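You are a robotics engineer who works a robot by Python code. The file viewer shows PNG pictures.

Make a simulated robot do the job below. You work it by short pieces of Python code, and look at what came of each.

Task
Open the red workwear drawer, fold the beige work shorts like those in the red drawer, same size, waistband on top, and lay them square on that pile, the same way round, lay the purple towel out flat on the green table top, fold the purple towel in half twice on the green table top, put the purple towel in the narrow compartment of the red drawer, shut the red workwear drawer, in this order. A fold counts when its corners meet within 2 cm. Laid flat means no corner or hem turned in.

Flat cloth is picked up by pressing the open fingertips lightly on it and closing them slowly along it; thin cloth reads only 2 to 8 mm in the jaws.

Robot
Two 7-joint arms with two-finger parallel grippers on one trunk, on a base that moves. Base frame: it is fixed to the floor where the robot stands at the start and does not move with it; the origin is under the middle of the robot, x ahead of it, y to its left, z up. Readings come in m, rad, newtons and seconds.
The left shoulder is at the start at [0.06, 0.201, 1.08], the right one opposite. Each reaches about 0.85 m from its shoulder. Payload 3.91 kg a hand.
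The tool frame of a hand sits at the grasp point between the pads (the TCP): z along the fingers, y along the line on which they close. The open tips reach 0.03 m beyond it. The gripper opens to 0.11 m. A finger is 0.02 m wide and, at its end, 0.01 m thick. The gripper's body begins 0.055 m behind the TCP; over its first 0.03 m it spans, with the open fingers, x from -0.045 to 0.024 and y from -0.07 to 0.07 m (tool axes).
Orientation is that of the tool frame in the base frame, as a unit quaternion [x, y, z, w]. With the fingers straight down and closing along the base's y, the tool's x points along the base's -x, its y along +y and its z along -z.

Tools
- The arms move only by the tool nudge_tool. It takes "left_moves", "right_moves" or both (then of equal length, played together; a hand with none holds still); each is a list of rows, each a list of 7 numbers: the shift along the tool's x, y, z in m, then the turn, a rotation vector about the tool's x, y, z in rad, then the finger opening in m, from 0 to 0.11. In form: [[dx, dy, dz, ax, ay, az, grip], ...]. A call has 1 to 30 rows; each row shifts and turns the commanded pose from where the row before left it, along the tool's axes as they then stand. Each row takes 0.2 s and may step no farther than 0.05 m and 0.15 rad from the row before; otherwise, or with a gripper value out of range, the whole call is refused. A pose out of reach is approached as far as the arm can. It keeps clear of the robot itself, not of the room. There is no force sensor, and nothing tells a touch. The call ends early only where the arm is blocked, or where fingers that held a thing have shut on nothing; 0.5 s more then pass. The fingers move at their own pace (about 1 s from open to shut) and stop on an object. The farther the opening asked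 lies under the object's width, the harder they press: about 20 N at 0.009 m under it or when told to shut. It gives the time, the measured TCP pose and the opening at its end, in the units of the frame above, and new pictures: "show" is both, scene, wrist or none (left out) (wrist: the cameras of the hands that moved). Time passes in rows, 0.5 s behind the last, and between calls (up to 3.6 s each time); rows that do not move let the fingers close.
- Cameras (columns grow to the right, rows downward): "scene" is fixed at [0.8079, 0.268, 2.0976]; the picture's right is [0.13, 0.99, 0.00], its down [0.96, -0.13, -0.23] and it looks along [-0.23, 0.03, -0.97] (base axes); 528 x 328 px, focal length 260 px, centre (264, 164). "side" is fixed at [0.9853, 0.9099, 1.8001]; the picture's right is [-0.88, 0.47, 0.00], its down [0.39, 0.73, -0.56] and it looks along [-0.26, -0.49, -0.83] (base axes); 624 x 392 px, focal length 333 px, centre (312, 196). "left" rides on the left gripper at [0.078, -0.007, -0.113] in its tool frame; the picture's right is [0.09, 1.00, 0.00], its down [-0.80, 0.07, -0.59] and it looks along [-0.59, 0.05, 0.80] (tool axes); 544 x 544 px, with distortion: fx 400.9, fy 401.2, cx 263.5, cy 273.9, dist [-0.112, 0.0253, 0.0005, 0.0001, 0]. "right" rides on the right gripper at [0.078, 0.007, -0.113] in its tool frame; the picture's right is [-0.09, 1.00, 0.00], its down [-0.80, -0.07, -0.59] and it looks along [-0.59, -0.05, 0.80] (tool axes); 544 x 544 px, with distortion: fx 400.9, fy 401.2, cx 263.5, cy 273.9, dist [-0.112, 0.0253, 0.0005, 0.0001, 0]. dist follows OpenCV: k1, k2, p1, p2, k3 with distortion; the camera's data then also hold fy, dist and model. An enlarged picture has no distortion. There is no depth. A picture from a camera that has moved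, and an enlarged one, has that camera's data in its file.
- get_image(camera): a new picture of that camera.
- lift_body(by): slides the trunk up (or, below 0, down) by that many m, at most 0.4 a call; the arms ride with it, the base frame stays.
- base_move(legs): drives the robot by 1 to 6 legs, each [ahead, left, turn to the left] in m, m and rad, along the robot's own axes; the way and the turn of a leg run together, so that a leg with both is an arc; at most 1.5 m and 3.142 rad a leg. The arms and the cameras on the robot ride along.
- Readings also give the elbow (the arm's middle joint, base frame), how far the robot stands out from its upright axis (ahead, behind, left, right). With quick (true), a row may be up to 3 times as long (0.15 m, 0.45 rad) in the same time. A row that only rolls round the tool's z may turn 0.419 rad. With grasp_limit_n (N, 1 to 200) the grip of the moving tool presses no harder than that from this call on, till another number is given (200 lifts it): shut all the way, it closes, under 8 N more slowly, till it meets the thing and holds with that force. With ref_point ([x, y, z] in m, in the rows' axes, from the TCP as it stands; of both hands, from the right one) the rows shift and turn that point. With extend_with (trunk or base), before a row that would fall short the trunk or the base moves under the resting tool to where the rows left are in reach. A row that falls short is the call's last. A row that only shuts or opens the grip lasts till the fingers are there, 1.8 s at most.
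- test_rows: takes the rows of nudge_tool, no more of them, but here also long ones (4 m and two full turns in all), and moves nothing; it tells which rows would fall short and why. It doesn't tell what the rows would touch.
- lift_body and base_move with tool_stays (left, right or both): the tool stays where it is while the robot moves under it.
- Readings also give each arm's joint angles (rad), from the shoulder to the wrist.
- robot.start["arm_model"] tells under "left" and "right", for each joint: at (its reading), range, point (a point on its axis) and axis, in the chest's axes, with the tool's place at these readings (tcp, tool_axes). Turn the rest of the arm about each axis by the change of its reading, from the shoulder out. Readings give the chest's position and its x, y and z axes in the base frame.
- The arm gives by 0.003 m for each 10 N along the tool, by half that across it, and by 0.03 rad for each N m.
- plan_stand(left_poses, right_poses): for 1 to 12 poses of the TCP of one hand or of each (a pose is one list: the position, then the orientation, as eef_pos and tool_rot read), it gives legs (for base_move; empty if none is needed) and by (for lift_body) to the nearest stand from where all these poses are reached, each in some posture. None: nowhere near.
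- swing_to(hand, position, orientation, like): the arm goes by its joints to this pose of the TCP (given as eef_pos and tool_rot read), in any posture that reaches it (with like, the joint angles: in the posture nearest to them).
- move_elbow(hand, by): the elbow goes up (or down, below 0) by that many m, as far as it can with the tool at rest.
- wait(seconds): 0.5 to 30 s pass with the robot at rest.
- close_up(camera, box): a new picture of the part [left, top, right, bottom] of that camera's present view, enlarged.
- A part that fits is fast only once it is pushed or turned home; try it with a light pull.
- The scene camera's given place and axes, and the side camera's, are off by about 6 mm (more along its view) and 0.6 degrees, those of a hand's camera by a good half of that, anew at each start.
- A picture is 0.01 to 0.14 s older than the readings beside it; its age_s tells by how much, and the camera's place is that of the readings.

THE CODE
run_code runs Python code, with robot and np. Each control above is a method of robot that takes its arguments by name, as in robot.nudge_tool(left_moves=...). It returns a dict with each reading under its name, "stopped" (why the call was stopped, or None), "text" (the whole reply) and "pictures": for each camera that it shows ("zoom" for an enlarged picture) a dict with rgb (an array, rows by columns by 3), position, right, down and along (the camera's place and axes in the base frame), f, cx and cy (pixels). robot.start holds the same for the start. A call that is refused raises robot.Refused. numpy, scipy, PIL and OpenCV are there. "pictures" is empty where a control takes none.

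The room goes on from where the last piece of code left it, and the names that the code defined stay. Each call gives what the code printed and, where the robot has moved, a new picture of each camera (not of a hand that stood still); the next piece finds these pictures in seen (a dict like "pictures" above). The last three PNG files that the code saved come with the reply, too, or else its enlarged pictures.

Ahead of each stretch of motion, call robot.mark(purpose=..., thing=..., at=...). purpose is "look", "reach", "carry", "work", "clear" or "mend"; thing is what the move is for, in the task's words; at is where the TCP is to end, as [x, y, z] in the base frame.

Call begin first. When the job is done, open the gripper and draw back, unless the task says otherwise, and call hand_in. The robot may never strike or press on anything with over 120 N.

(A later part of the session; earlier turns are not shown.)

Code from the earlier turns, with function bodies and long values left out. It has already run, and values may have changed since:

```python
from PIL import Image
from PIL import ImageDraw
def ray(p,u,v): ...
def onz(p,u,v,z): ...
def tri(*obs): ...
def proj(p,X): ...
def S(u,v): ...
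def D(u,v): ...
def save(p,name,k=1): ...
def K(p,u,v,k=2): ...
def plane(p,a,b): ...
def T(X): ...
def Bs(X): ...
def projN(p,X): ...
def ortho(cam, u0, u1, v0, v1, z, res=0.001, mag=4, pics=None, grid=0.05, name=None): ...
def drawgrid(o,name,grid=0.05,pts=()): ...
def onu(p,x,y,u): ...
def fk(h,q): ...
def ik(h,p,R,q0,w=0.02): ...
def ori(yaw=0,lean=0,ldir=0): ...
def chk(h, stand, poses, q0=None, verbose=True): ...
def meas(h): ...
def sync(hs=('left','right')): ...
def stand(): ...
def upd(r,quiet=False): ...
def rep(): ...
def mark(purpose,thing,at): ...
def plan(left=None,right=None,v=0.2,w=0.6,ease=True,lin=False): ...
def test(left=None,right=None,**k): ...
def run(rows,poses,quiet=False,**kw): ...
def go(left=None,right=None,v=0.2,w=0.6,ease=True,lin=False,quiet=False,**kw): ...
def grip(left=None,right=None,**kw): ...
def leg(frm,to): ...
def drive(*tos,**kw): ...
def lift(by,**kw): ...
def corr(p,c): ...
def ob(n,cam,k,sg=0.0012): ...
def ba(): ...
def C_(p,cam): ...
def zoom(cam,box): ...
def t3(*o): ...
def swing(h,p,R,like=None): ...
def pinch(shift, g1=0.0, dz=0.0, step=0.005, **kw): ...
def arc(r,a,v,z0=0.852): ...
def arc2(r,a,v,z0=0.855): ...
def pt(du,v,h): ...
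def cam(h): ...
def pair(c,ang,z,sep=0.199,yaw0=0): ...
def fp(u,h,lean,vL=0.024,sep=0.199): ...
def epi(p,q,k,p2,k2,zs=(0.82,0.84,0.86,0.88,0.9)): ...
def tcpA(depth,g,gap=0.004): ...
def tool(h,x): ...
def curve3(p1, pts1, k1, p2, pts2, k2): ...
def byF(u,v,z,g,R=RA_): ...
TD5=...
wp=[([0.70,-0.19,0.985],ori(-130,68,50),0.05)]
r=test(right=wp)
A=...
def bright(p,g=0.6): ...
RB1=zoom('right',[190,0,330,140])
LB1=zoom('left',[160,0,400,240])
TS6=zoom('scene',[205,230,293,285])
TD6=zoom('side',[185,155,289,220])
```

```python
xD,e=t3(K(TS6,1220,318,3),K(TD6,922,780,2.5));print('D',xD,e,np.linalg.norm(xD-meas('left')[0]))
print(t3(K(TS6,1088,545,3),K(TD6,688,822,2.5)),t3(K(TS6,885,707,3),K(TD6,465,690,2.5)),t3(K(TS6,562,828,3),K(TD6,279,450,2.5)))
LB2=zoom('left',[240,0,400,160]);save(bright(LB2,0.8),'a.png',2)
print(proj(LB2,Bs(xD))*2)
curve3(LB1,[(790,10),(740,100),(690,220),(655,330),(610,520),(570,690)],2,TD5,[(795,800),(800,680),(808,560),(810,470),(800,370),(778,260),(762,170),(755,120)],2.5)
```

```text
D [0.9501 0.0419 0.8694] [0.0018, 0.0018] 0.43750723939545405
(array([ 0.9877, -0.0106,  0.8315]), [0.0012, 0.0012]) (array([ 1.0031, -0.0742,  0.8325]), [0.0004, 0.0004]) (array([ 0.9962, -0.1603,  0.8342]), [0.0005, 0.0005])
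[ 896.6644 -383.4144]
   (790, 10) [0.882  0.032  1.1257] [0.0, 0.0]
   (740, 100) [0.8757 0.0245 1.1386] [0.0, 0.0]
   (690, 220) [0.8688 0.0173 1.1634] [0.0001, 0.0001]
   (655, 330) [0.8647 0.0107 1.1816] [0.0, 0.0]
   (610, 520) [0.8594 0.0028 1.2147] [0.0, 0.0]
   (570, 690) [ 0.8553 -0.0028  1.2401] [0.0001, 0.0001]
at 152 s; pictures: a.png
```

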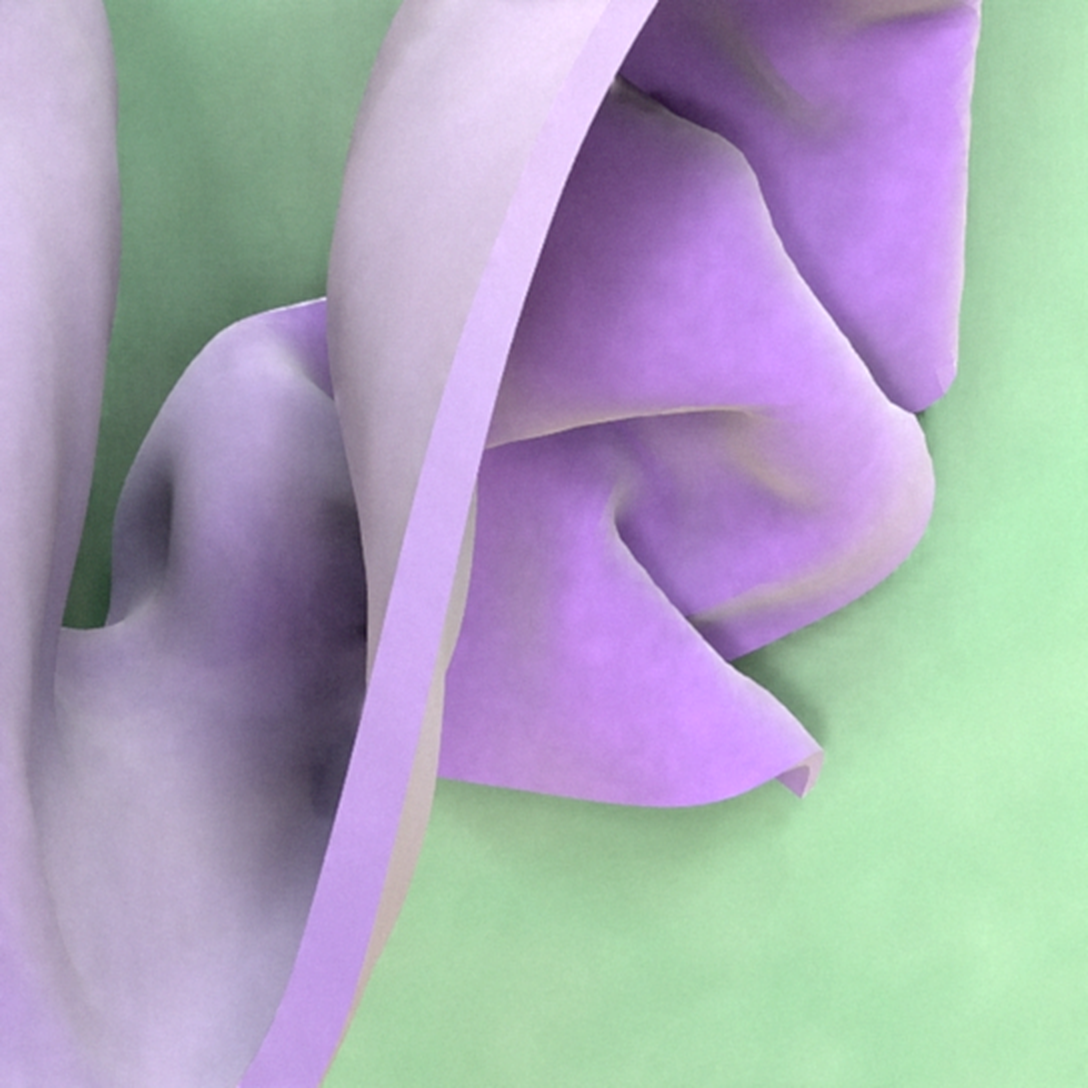

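```python
wp=[([0.86,-0.02,1.40],ori(-90,35,-90)),([0.86,-0.02,1.51],ori(-90,58,-90))]
r=test(left=wp)
if 'every row' in r['text']:
    mark('work','purple towel',wp[-1][0])
    go(left=wp,v=0.12)
    TD5=zoom('side',[150,0,330,220]);save(bright(TD5,0.8),'b.png',2.5)
    A=zoom('right',[100,0,440,340]);save(bright(A,0.8),'a.png',2)
```

```text
9 rows: every row is in reach
t 154.4 stand [  0.559   0.257 -44.67    1.14 ]
  left [ 0.8602 -0.0195  1.5106] err mm [0.2 0.5 0.6] rot err 0.001 grip 0.0027 q [-1.74  0.09 -1.06  1.22 -0.02  1.09 -0.21] elb [0.8  0.42 1.47]
  right [ 0.7006 -0.189   0.9854] err mm [0.6 1.  0.4] rot err 0.008 grip 0.0516 q [ 0.49  0.77 -0.05  1.7   0.69  1.33  0.56] elb [ 0.47 -0.21  1.33]
at 155 s; pictures: scene, left, side, b.png, a.png
```

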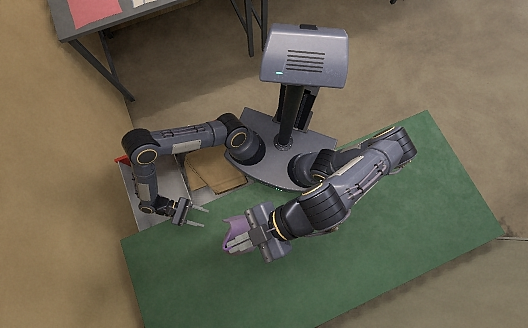

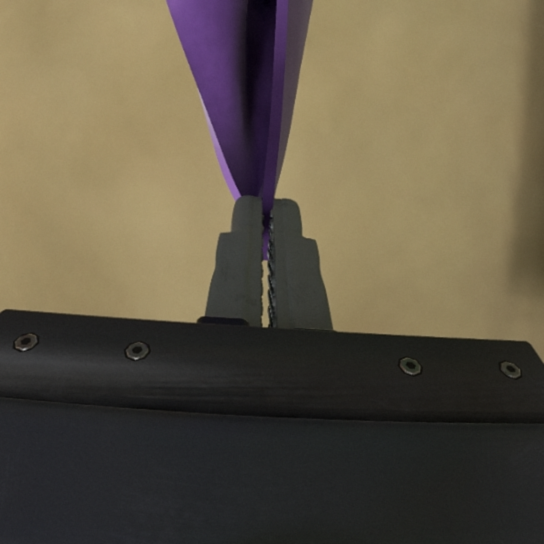

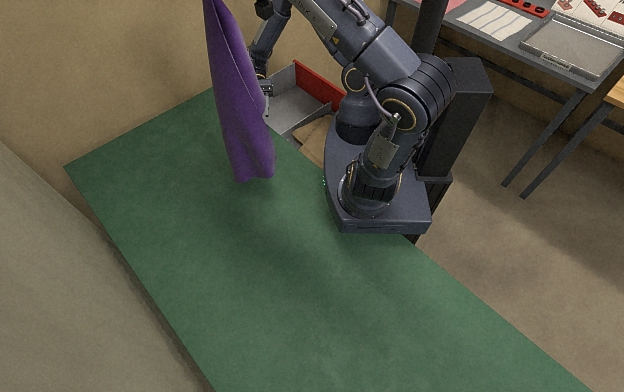

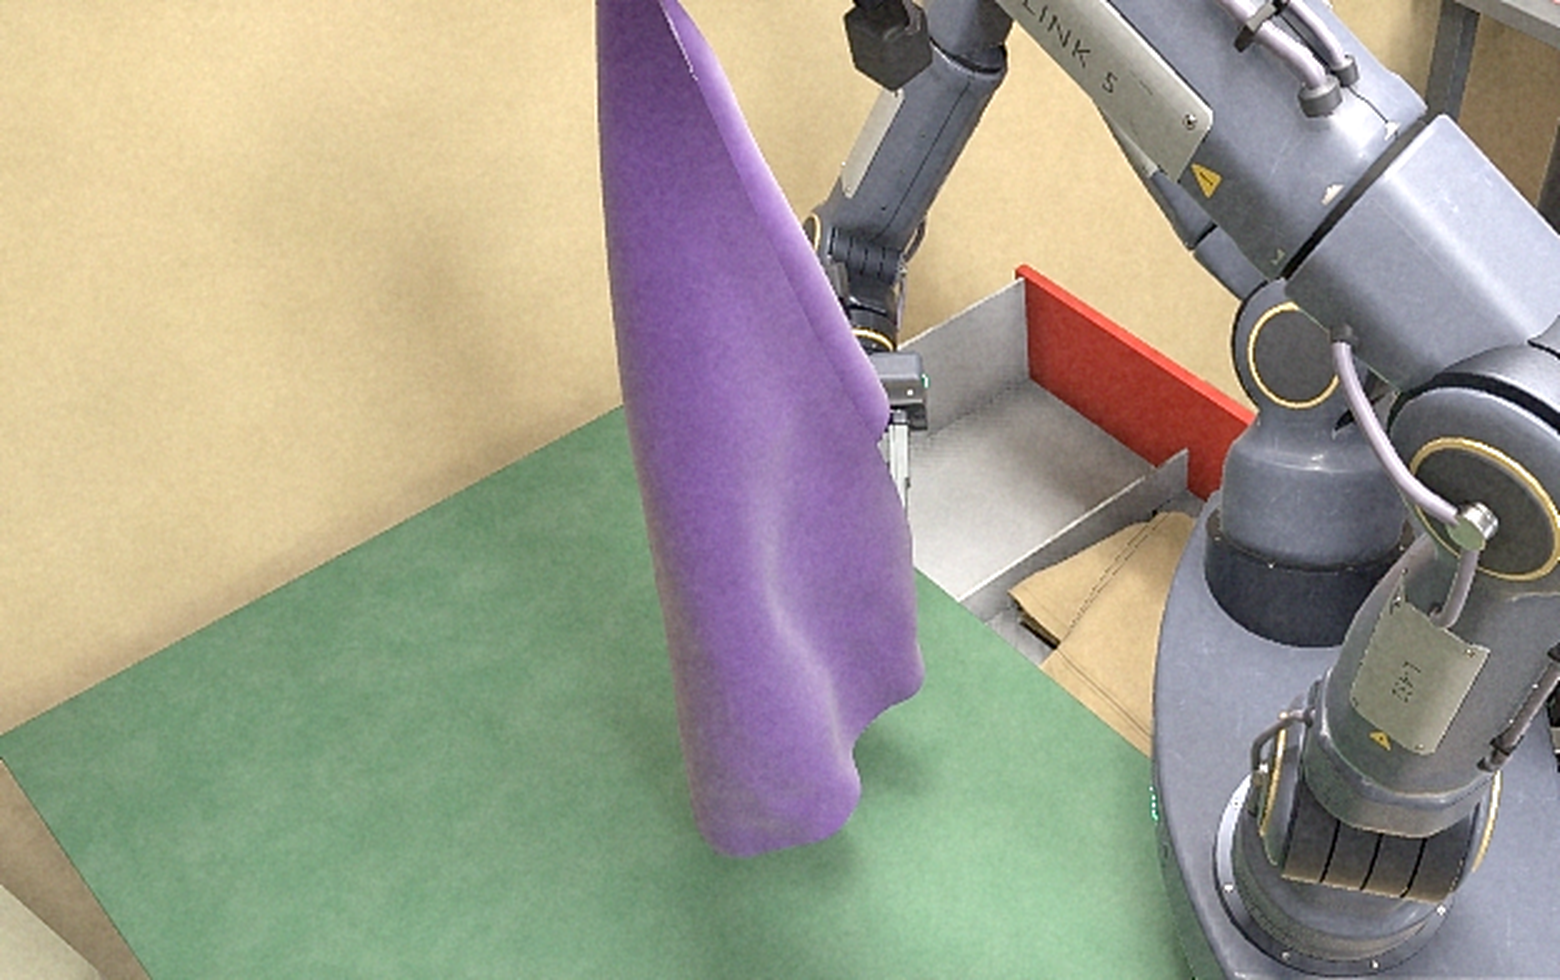

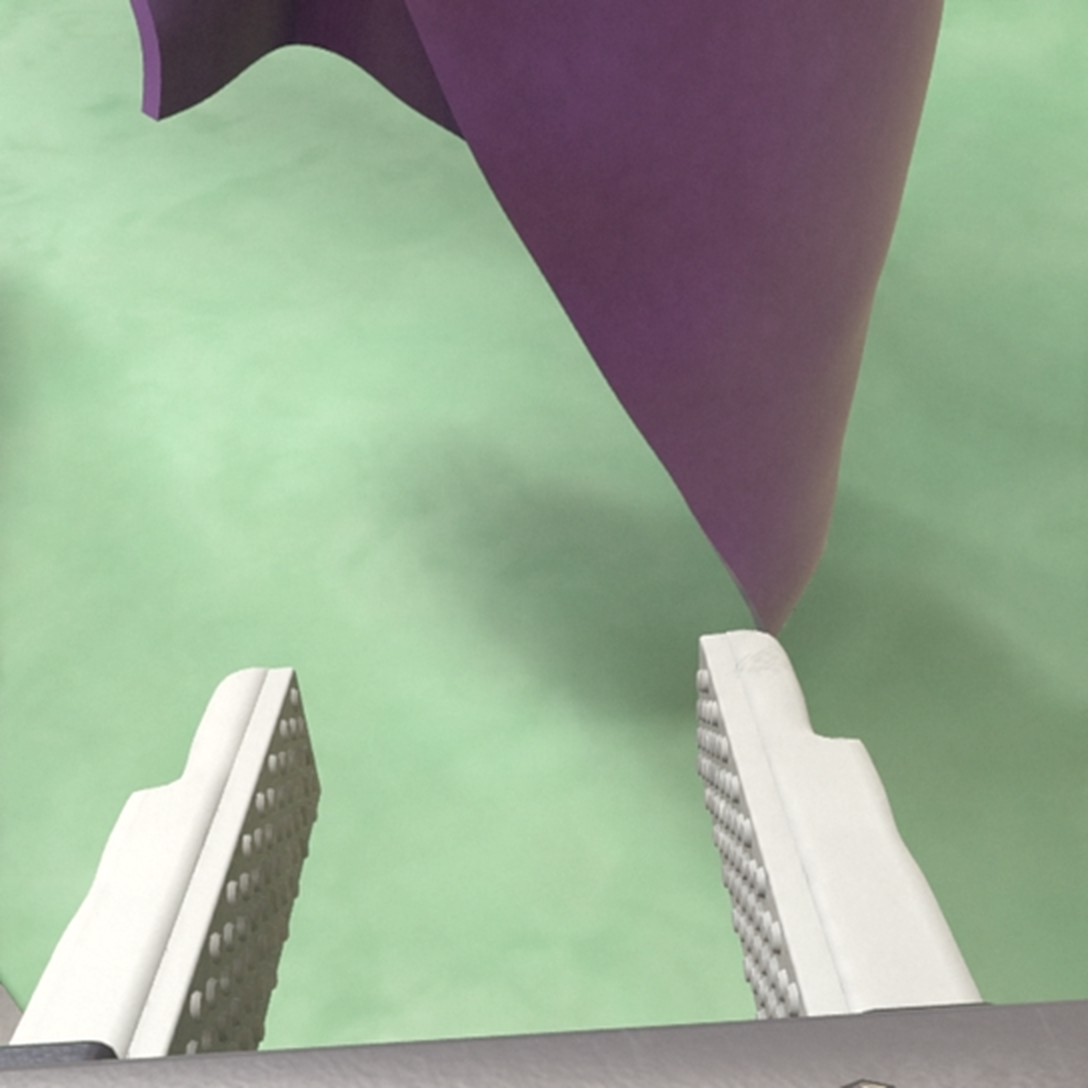

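```python
RD1=A
pA=meas('left')[0]+meas('left')[1]@[-0.011,0,0.016];print('A',pA)
im=Image.fromarray(bright(TD5,0.8)).resize((1560,980),Image.LANCZOS);d=ImageDraw.Draw(im)
for zz in np.arange(0.90,1.0,0.01):
    x=onz(*K(RD1,152,118),zz);q=proj(TD5,x)*2.5;print(round(zz,2),T(x),round(np.linalg.norm(T(x)-pA),3),q.round());d.ellipse([q[0]-3,q[1]-3,q[0]+3,q[1]+3],outline=(255,0,0))
for zz in(0.83,0.85,0.87): print('C',T(onz(*K(RD1,775,635),zz)),np.linalg.norm(T(onz(*K(RD1,775,635),zz))-pA))
Z=zoom('side',[215,120,319,185]);save(bright(Z,0.8),'a.png',2.5);TD7=Z
im.save('b.png')
Z=zoom('right',[120,0,260,140]);save(bright(Z,0.7),'c.png',2);RD2=Z
```

```text
A [ 0.8602 -0.0389  1.5114]
0.9 [0.8391 0.1591 0.9   ] 0.643 [1027.  907.]
0.91 [0.8302 0.1386 0.91  ] 0.628 [1017.  875.]
0.92 [0.8213 0.1182 0.92  ] 0.613 [1006.  843.]
0.93 [0.8124 0.0978 0.93  ] 0.599 [996. 812.]
0.94 [0.8035 0.0773 0.94  ] 0.586 [986. 781.]
0.95 [0.7946 0.0569 0.95  ] 0.573 [975. 749.]
0.96 [0.7857 0.0365 0.96  ] 0.562 [965. 718.]
0.97 [0.7768 0.016  0.97  ] 0.551 [955. 688.]
0.98 [ 0.7679 -0.0044  0.98  ] 0.541 [945. 657.]
0.99 [ 0.759  -0.0248  0.99  ] 0.531 [935. 627.]
C [ 0.8643 -0.1053  0.83  ] 0.6846905424053241
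C [ 0.8492 -0.1161  0.85  ] 0.6660347154320403
C [ 0.8342 -0.1269  0.87  ] 0.6479905145898255
at 161 s; pictures: a.png, b.png, c.png
```

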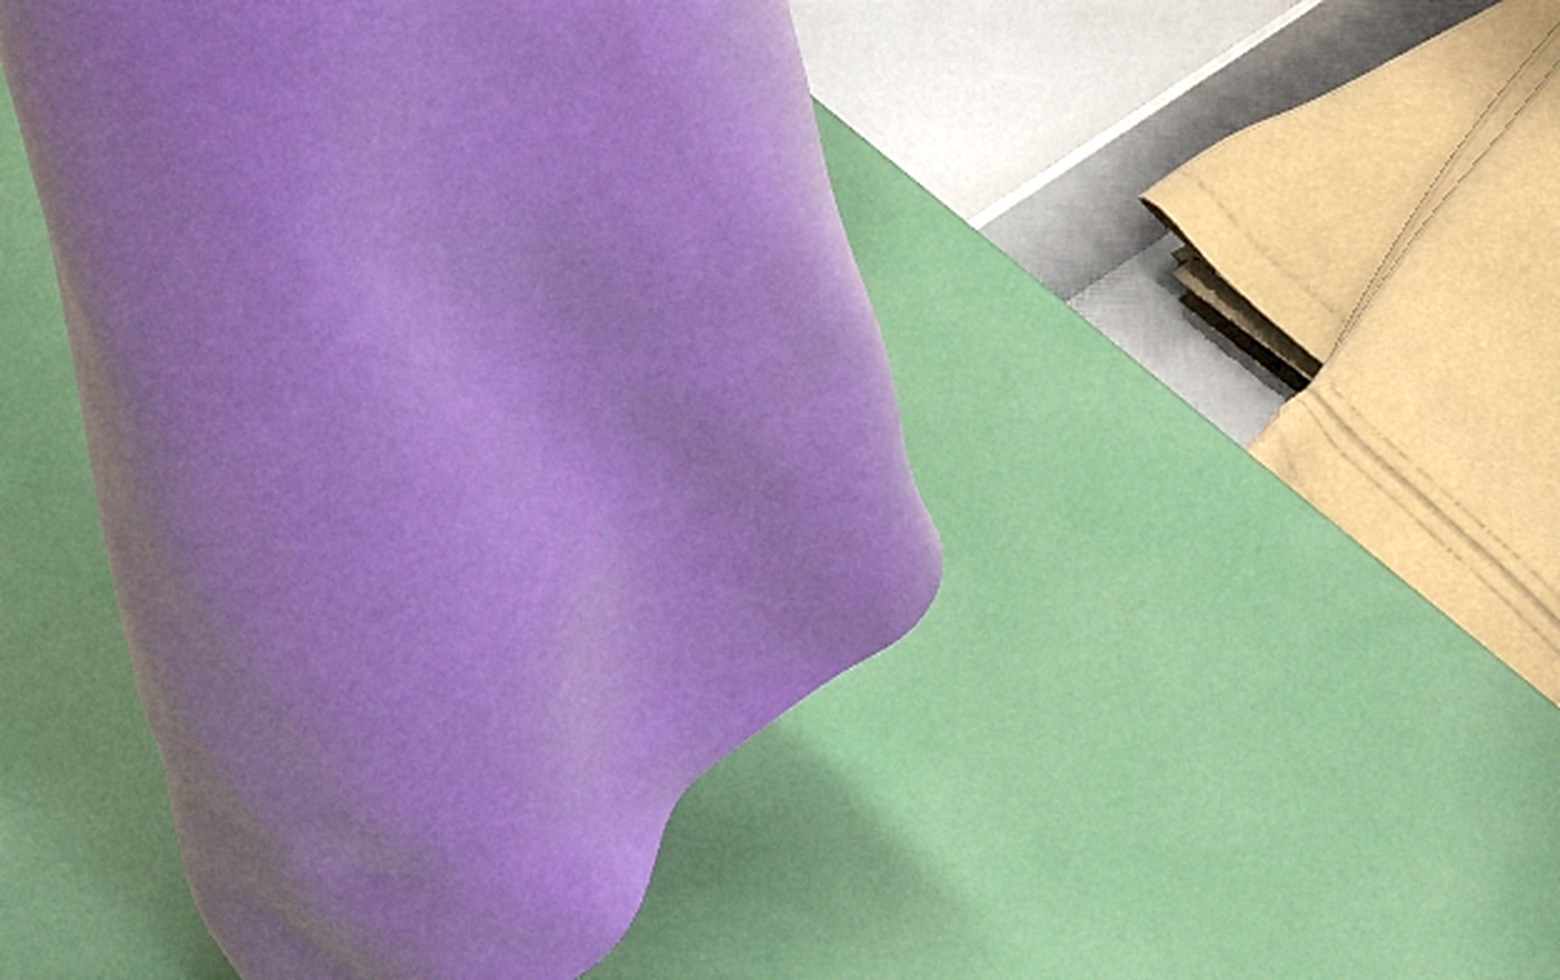

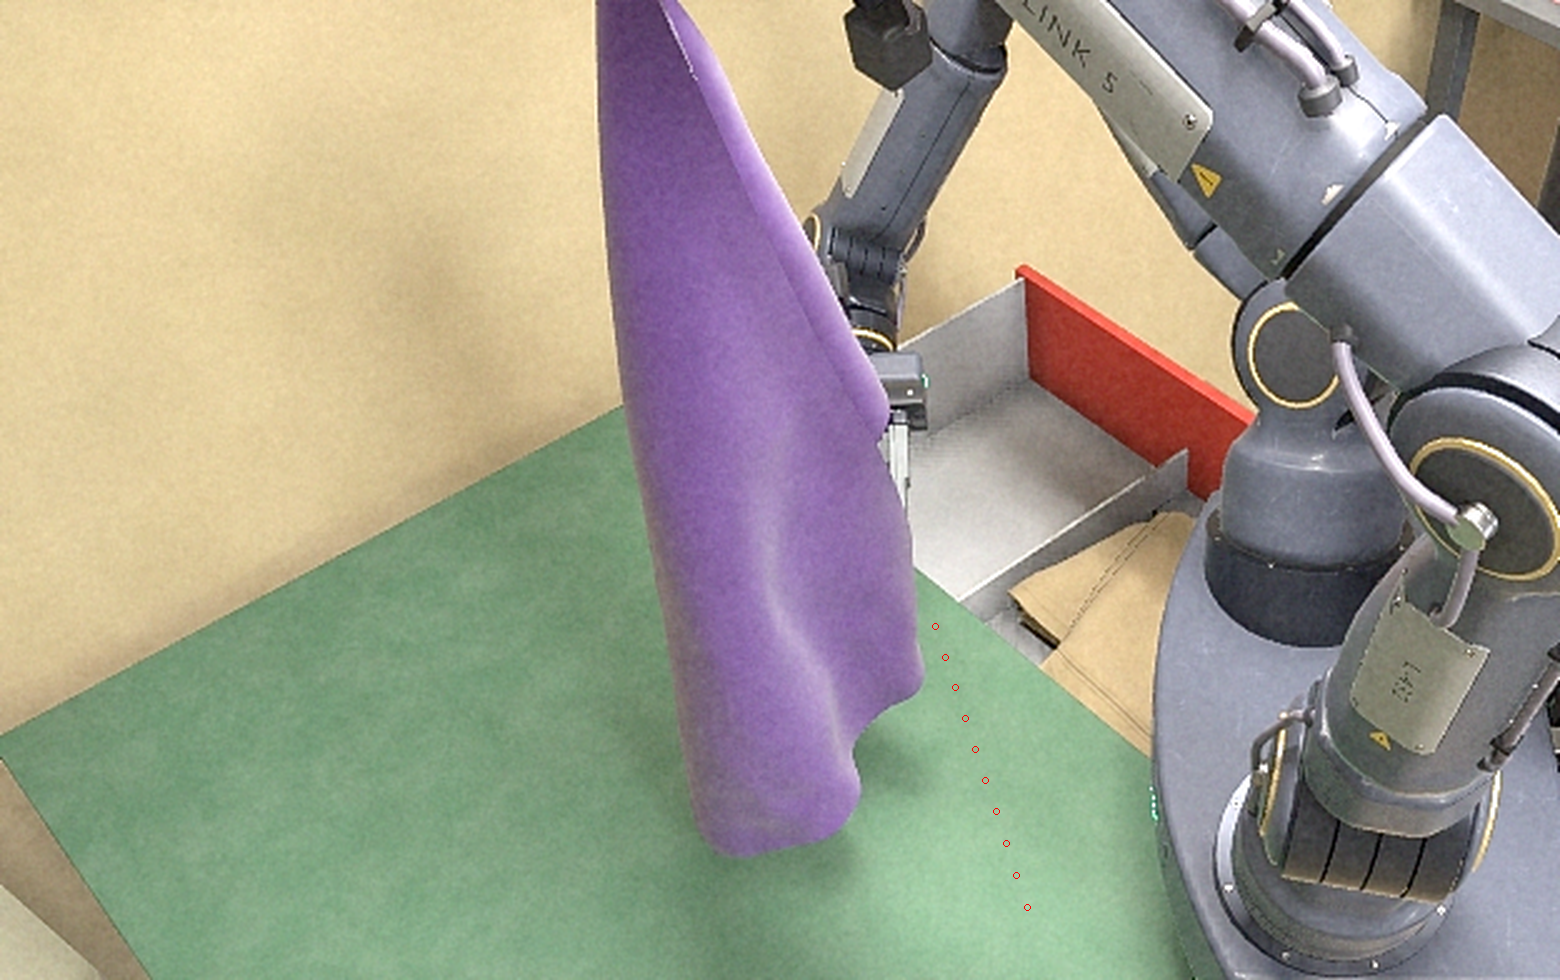

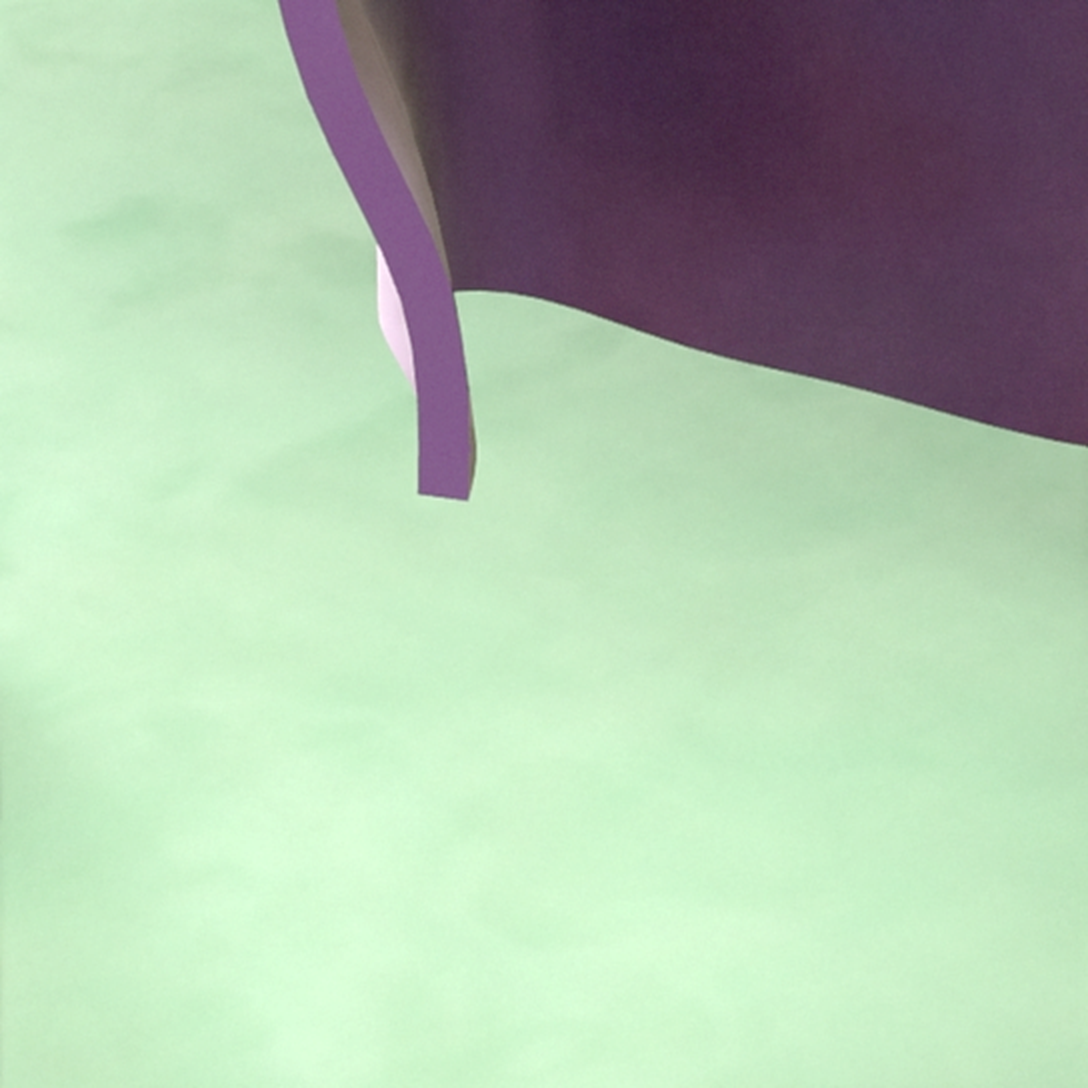

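```python
TD5=zoom('side',[150,0,330,220]);im=Image.fromarray(bright(TD5,0.8)).resize((1560,980),Image.LANCZOS);d=ImageDraw.Draw(im)
TS7=zoom('scene',[195,195,283,250]);im2=Image.fromarray(bright(TS7,0.8)).resize((1584,984),Image.LANCZOS);d2=ImageDraw.Draw(im2)
for zz in np.arange(0.92,1.0,0.01):
    x=onz(*K(RD2,444,497),zz);q=proj(TD5,x)*2.5;print(round(zz,2),T(x),round(np.linalg.norm(T(x)-pA),3),q.round(),np.linalg.norm(x-RD2['position']));d.ellipse([q[0]-3,q[1]-3,q[0]+3,q[1]+3],outline=(255,0,0))
    q=proj(TS7,x)*3;d2.ellipse([q[0]-3,q[1]-3,q[0]+3,q[1]+3],outline=(255,0,0))
im.save('b.png');im2.save('c.png');print(RD2['f'],T(RD2['position']))
A=zoom('right',[100,0,440,340]);save(bright(A,0.8),'a.png',2);RD3=A
```

```text
0.92 [0.8079 0.0485 0.92  ] 0.6 [957. 778.] 0.38100086414359835
0.93 [0.7997 0.0319 0.93  ] 0.589 [950. 751.] 0.359983279034326
0.94 [0.7916 0.0153 0.94  ] 0.578 [943. 724.] 0.33896569392505355
0.95 [ 0.7834 -0.0012  0.95  ] 0.568 [936. 697.] 0.31794810881578117
0.96 [ 0.7753 -0.0178  0.96  ] 0.558 [928. 670.] 0.2969305237065088
0.97 [ 0.7671 -0.0344  0.97  ] 0.549 [921. 644.] 0.2759129385972364
0.98 [ 0.759 -0.051  0.98 ] 0.541 [914. 617.] 0.254895353487964
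0.99 [ 0.7508 -0.0676  0.99  ] 0.534 [907. 591.] 0.23387776837869162
1385.6 [ 0.66   -0.2522  1.1013]
at 166 s; pictures: b.png, c.png, a.png
```

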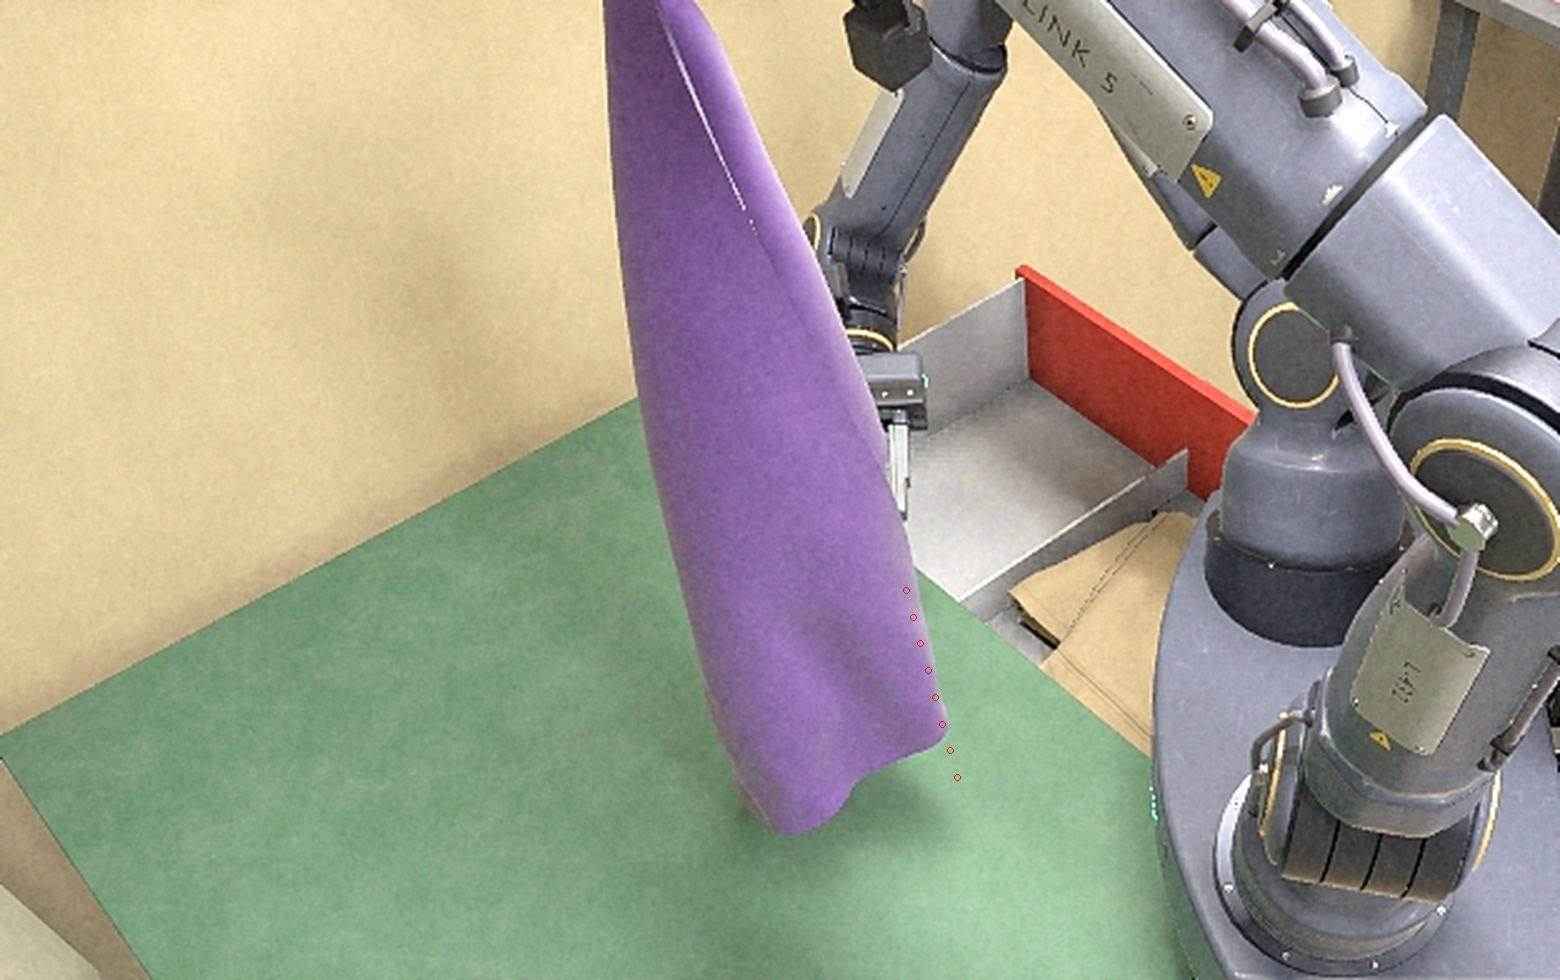

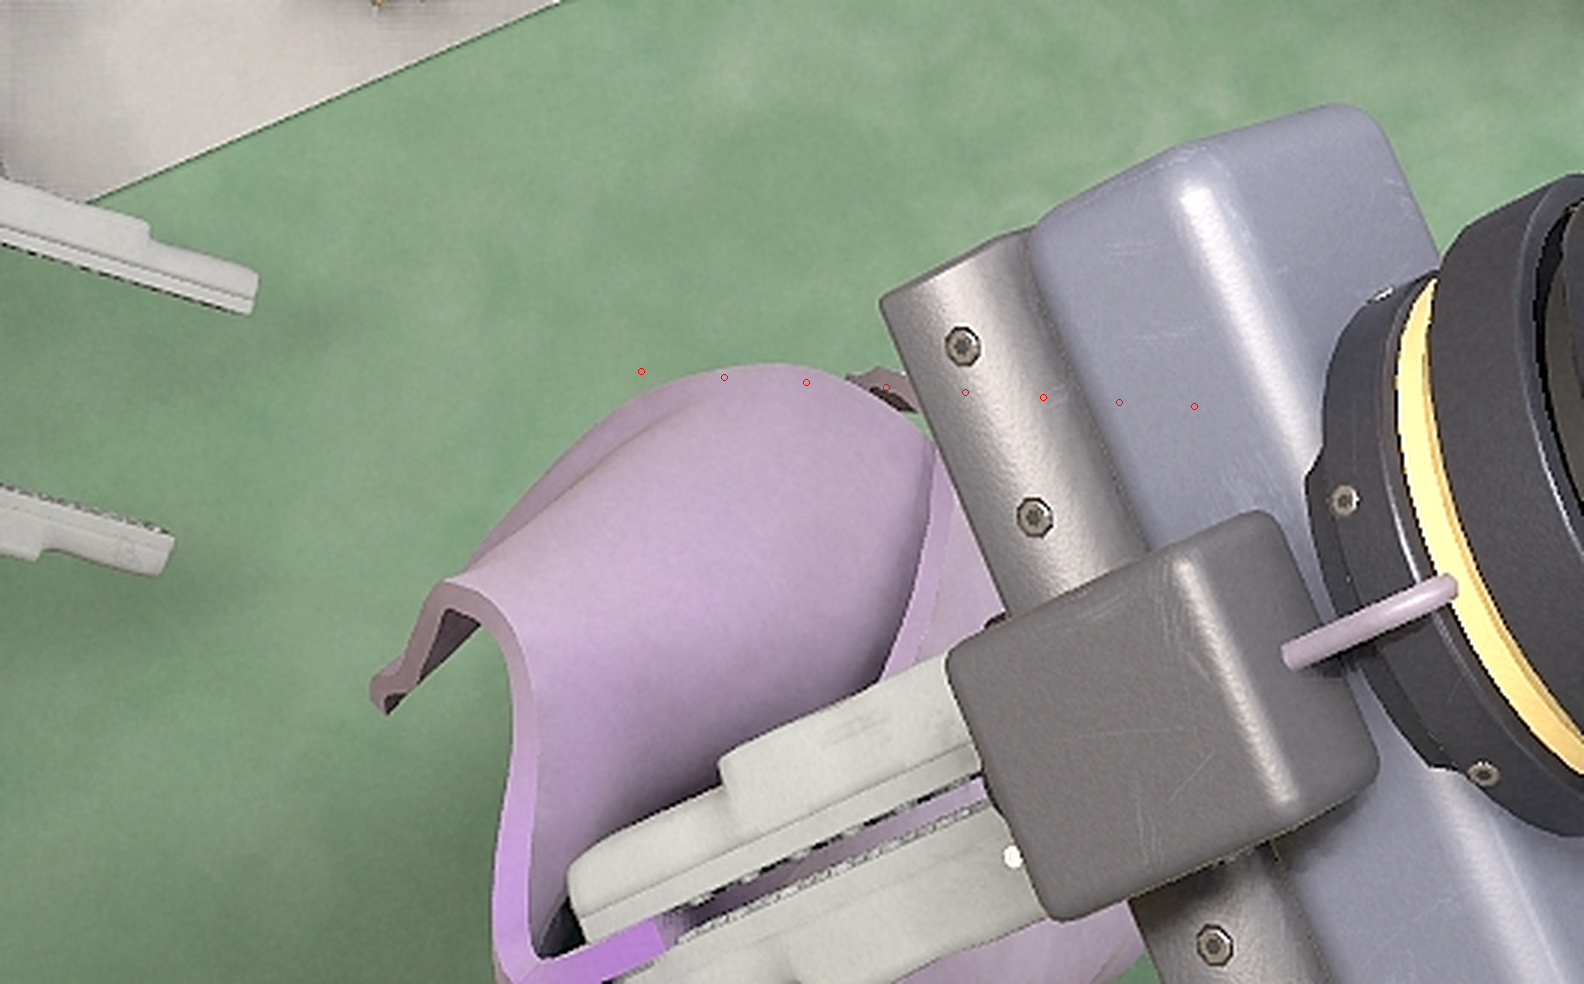

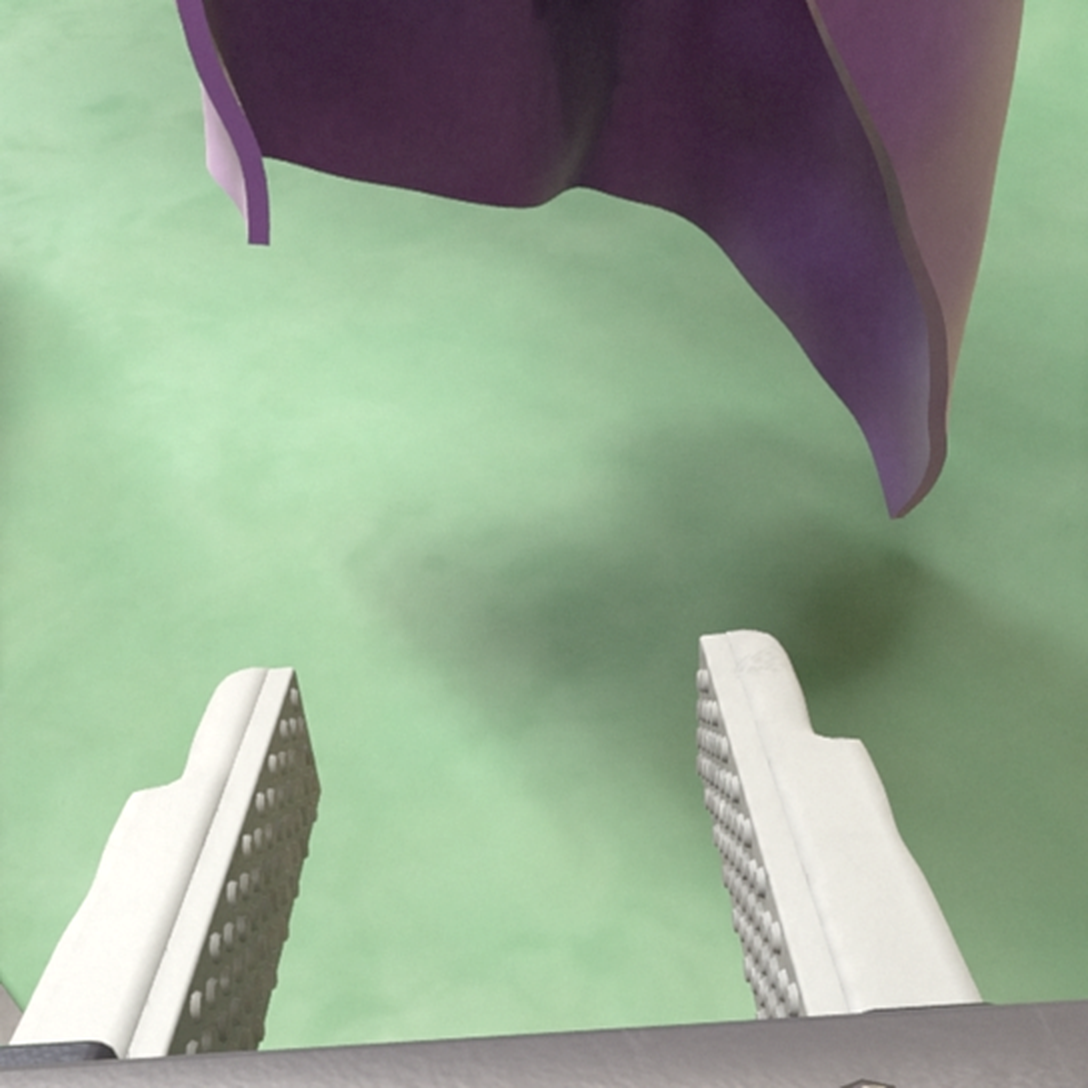

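```python
xD,e=t3(K(RD3,259,243),K(TS7,852,380,3));print(xD,e)
RD_=ori(-116,80,64)
GD=xD+[0,0,0.012]-RD_[:,2]*0.008
wp=[(GD-RD_[:,2]*0.065,RD_,0.045)]
r=test(right=wp)
if 'every row' in r['text']:
    mark('reach','purple towel',GD)
    go(right=wp,v=0.12)
    RD4=zoom('right',[130,40,390,300]);save(bright(RD4,0.8),'a.png',2)
```

```text
[ 0.7715 -0.0256  0.9605] [0.0016, 0.0016]
5 rows: every row is in reach
t 169.5 stand [  0.559   0.257 -44.67    1.14 ]
  left [ 0.8608 -0.0189  1.5108] err mm [0.8 1.1 0.8] rot err 0.001 grip 0.0027 q [-1.74  0.09 -1.06  1.22 -0.02  1.09 -0.21] elb [0.8  0.42 1.47]
  right [ 0.7406 -0.0895  0.9851] err mm [ 0.7  0.7 -0. ] rot err 0.004 grip 0.0456 q [0.4  0.92 0.06 1.78 0.7  1.36 0.49] elb [ 0.51 -0.22  1.3 ]
at 169 s; pictures: scene, right, side, a.png
```

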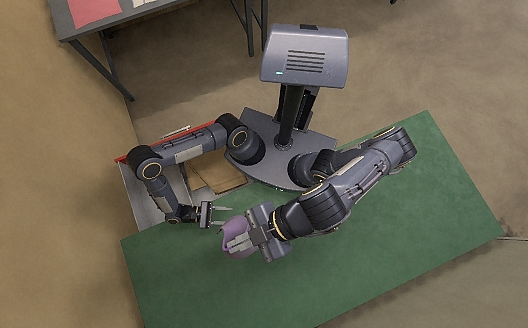

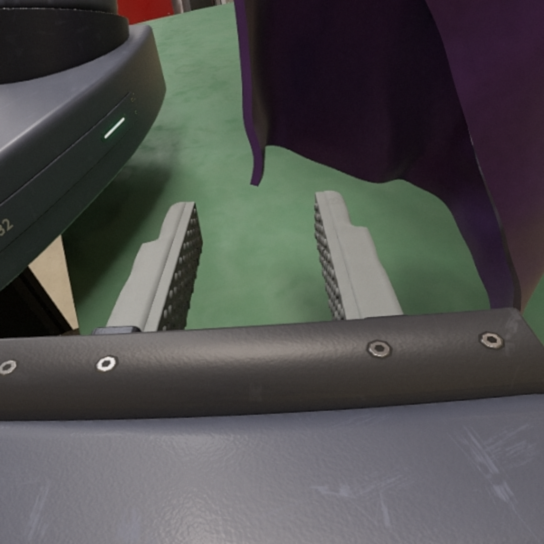

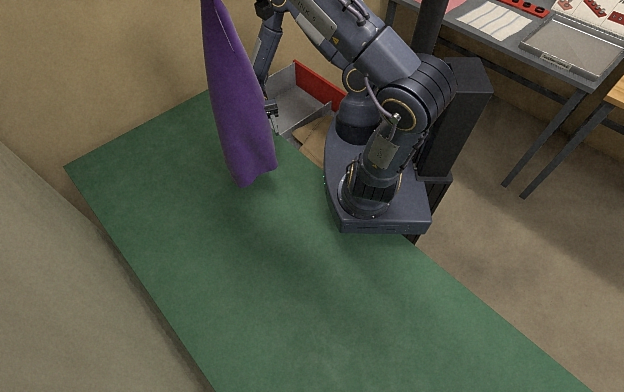

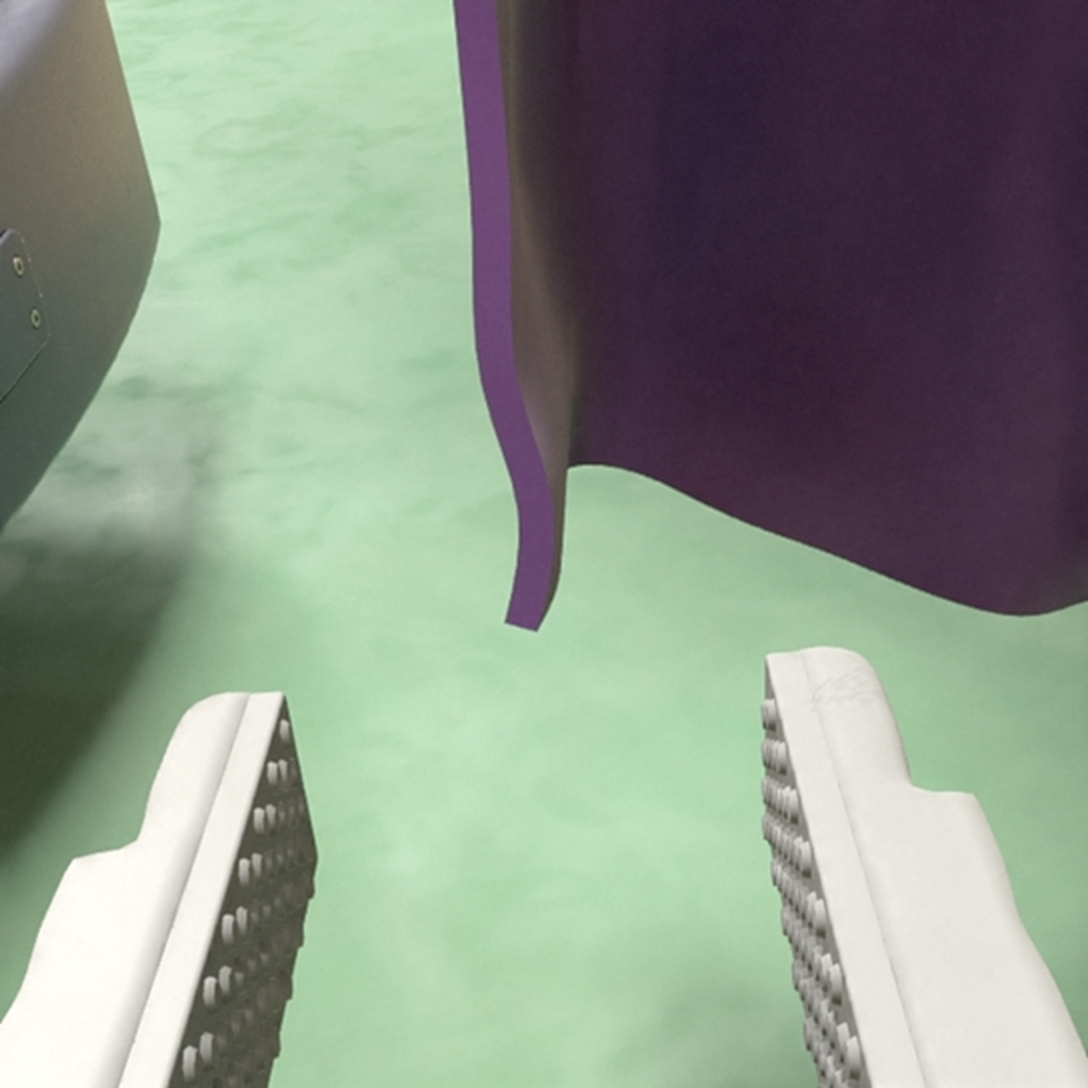

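```python
xD,e=t3(K(RD3,259,243),K(RD4,521,627),K(TS7,852,380,3));print(xD,e,tool('right',xD))
GD=xD+RD_[:,0]*0.012-RD_[:,2]*0.011
mark('reach','purple towel',GD)
go(right=[(GD,RD_,0.04)],v=0.06,quiet=True)
grip(right=0.0)
A=zoom('right',[130,40,390,320]);save(bright(A,0.8),'a.png',2)
```

```text
[ 0.7713 -0.0249  0.9641] [0.004, 0.0037, 0.001] [-0.0081 -0.0008  0.0741]
t 172.7 stand [  0.559   0.257 -44.67    1.14 ]
  left [ 0.861  -0.0188  1.5107] err mm [1.  1.2 0.7] rot err 0.001 grip 0.0027 q [-1.74  0.09 -1.06  1.22 -0.02  1.09 -0.21] elb [0.8  0.42 1.47]
  right [ 0.7675 -0.0324  0.9785] err mm [0.1 0.4 0.7] rot err 0.005 grip 0.0033 q [0.33 0.95 0.12 1.9  0.78 1.19 0.44] elb [ 0.54 -0.22  1.29]
at 173 s; pictures: scene, right, side, a.png
```

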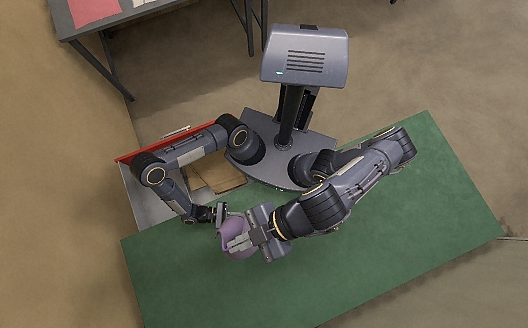

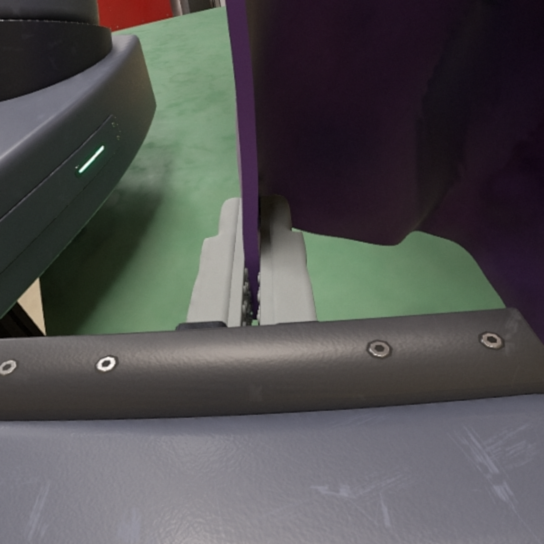

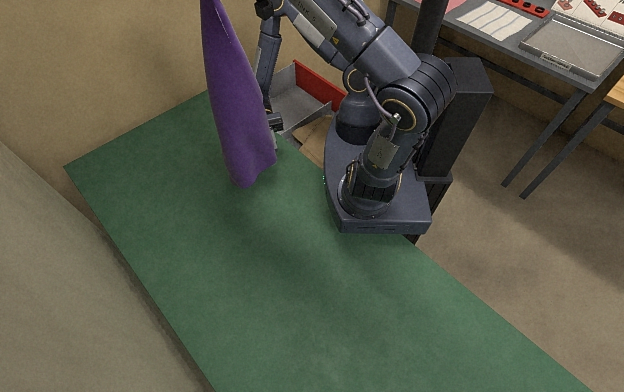

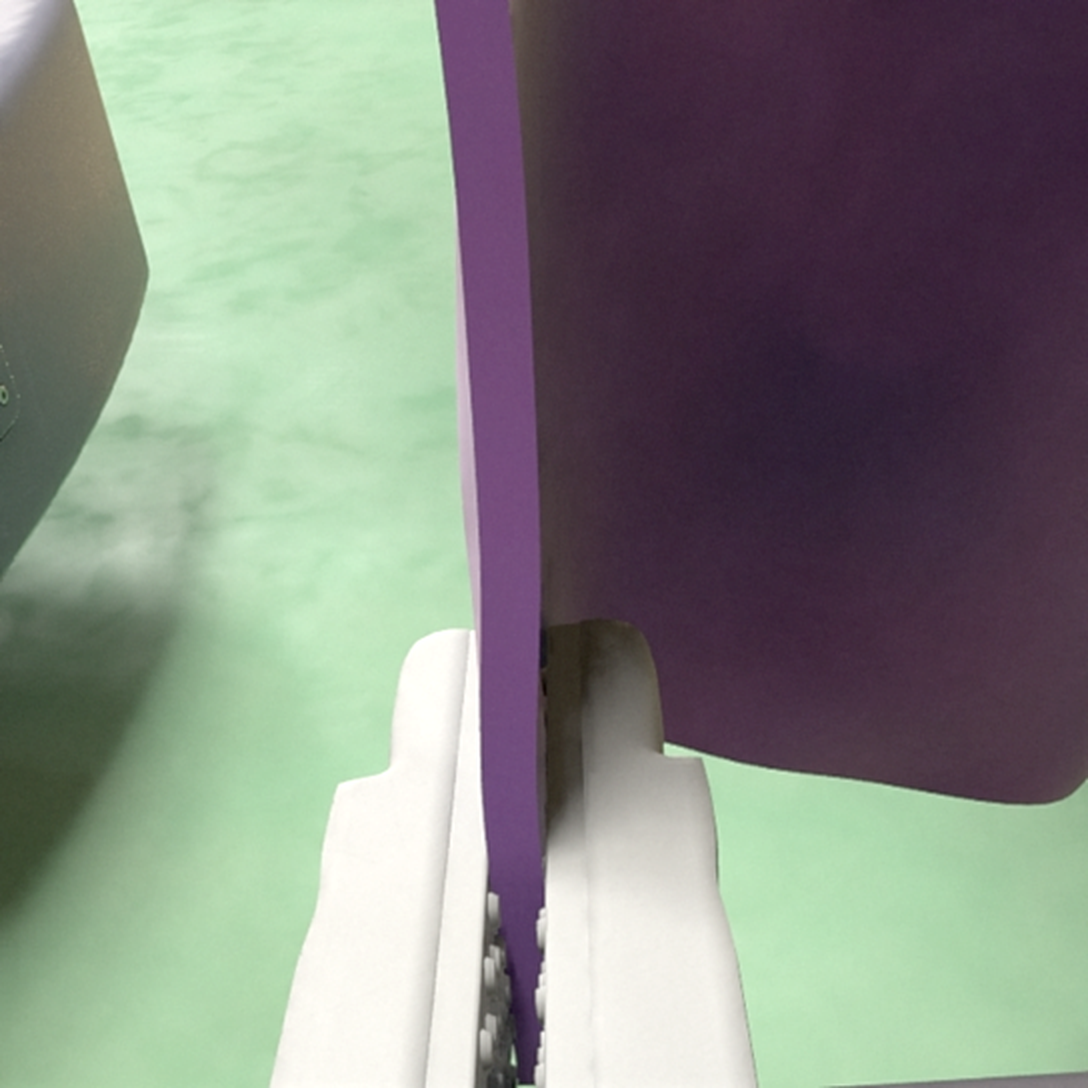

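```python
wl=[([0.93,0.04,1.48],ori(-48,42,-48)),([1.01,0.095,1.38],ori(0,20,0)),([1.06,0.122,1.25],ori(45))]
wr=[([0.75,-0.11,1.04],ori(-122,60,58)),([0.715,-0.195,1.135],ori(-129,28,51)),([0.696,-0.242,1.25],ori(-135))]
rows,poses=plan(wl,wr,v=0.13,w=0.6)
print([round(float(np.linalg.norm(a[0]+a[1][:,2]*0.02-b[0]-b[1][:,2]*0.02)),3) for a,b in zip(poses['left'],poses['right'])])
r=test(left=wl,right=wr,v=0.13,w=0.6)
if 'every row' in r['text']:
    mark('work','purple towel',wr[-1][0])
    go(left=wl,right=wr,v=0.13,w=0.6)
    A=zoom('side',[90,30,330,240]);save(bright(A,0.8),'a.png',2)
```

```text
[0.531, 0.525, 0.518, 0.51, 0.503, 0.496, 0.491, 0.486, 0.482, 0.479, 0.476, 0.474, 0.474, 0.474, 0.476, 0.477, 0.479, 0.482, 0.486, 0.491, 0.498, 0.506, 0.512, 0.515]
24 rows: every row is in reach
t 180.2 stand [  0.559   0.257 -44.67    1.14 ]
  left [1.0604 0.1234 1.2506] err mm [0.4 1.4 0.6] rot err 0.004 grip 0.0027 q [-1.02  0.53 -1.39  1.37  0.19  1.54  1.26] elb [0.78 0.27 1.46]
  right [ 0.6963 -0.2419  1.2506] err mm [0.3 0.1 0.6] rot err 0.002 grip 0.0033 q [-0.29  0.24 -0.18  1.38 -0.31  1.57  1.7 ] elb [ 0.45 -0.05  1.46]
at 180 s; pictures: scene, right, left, side, a.png
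```

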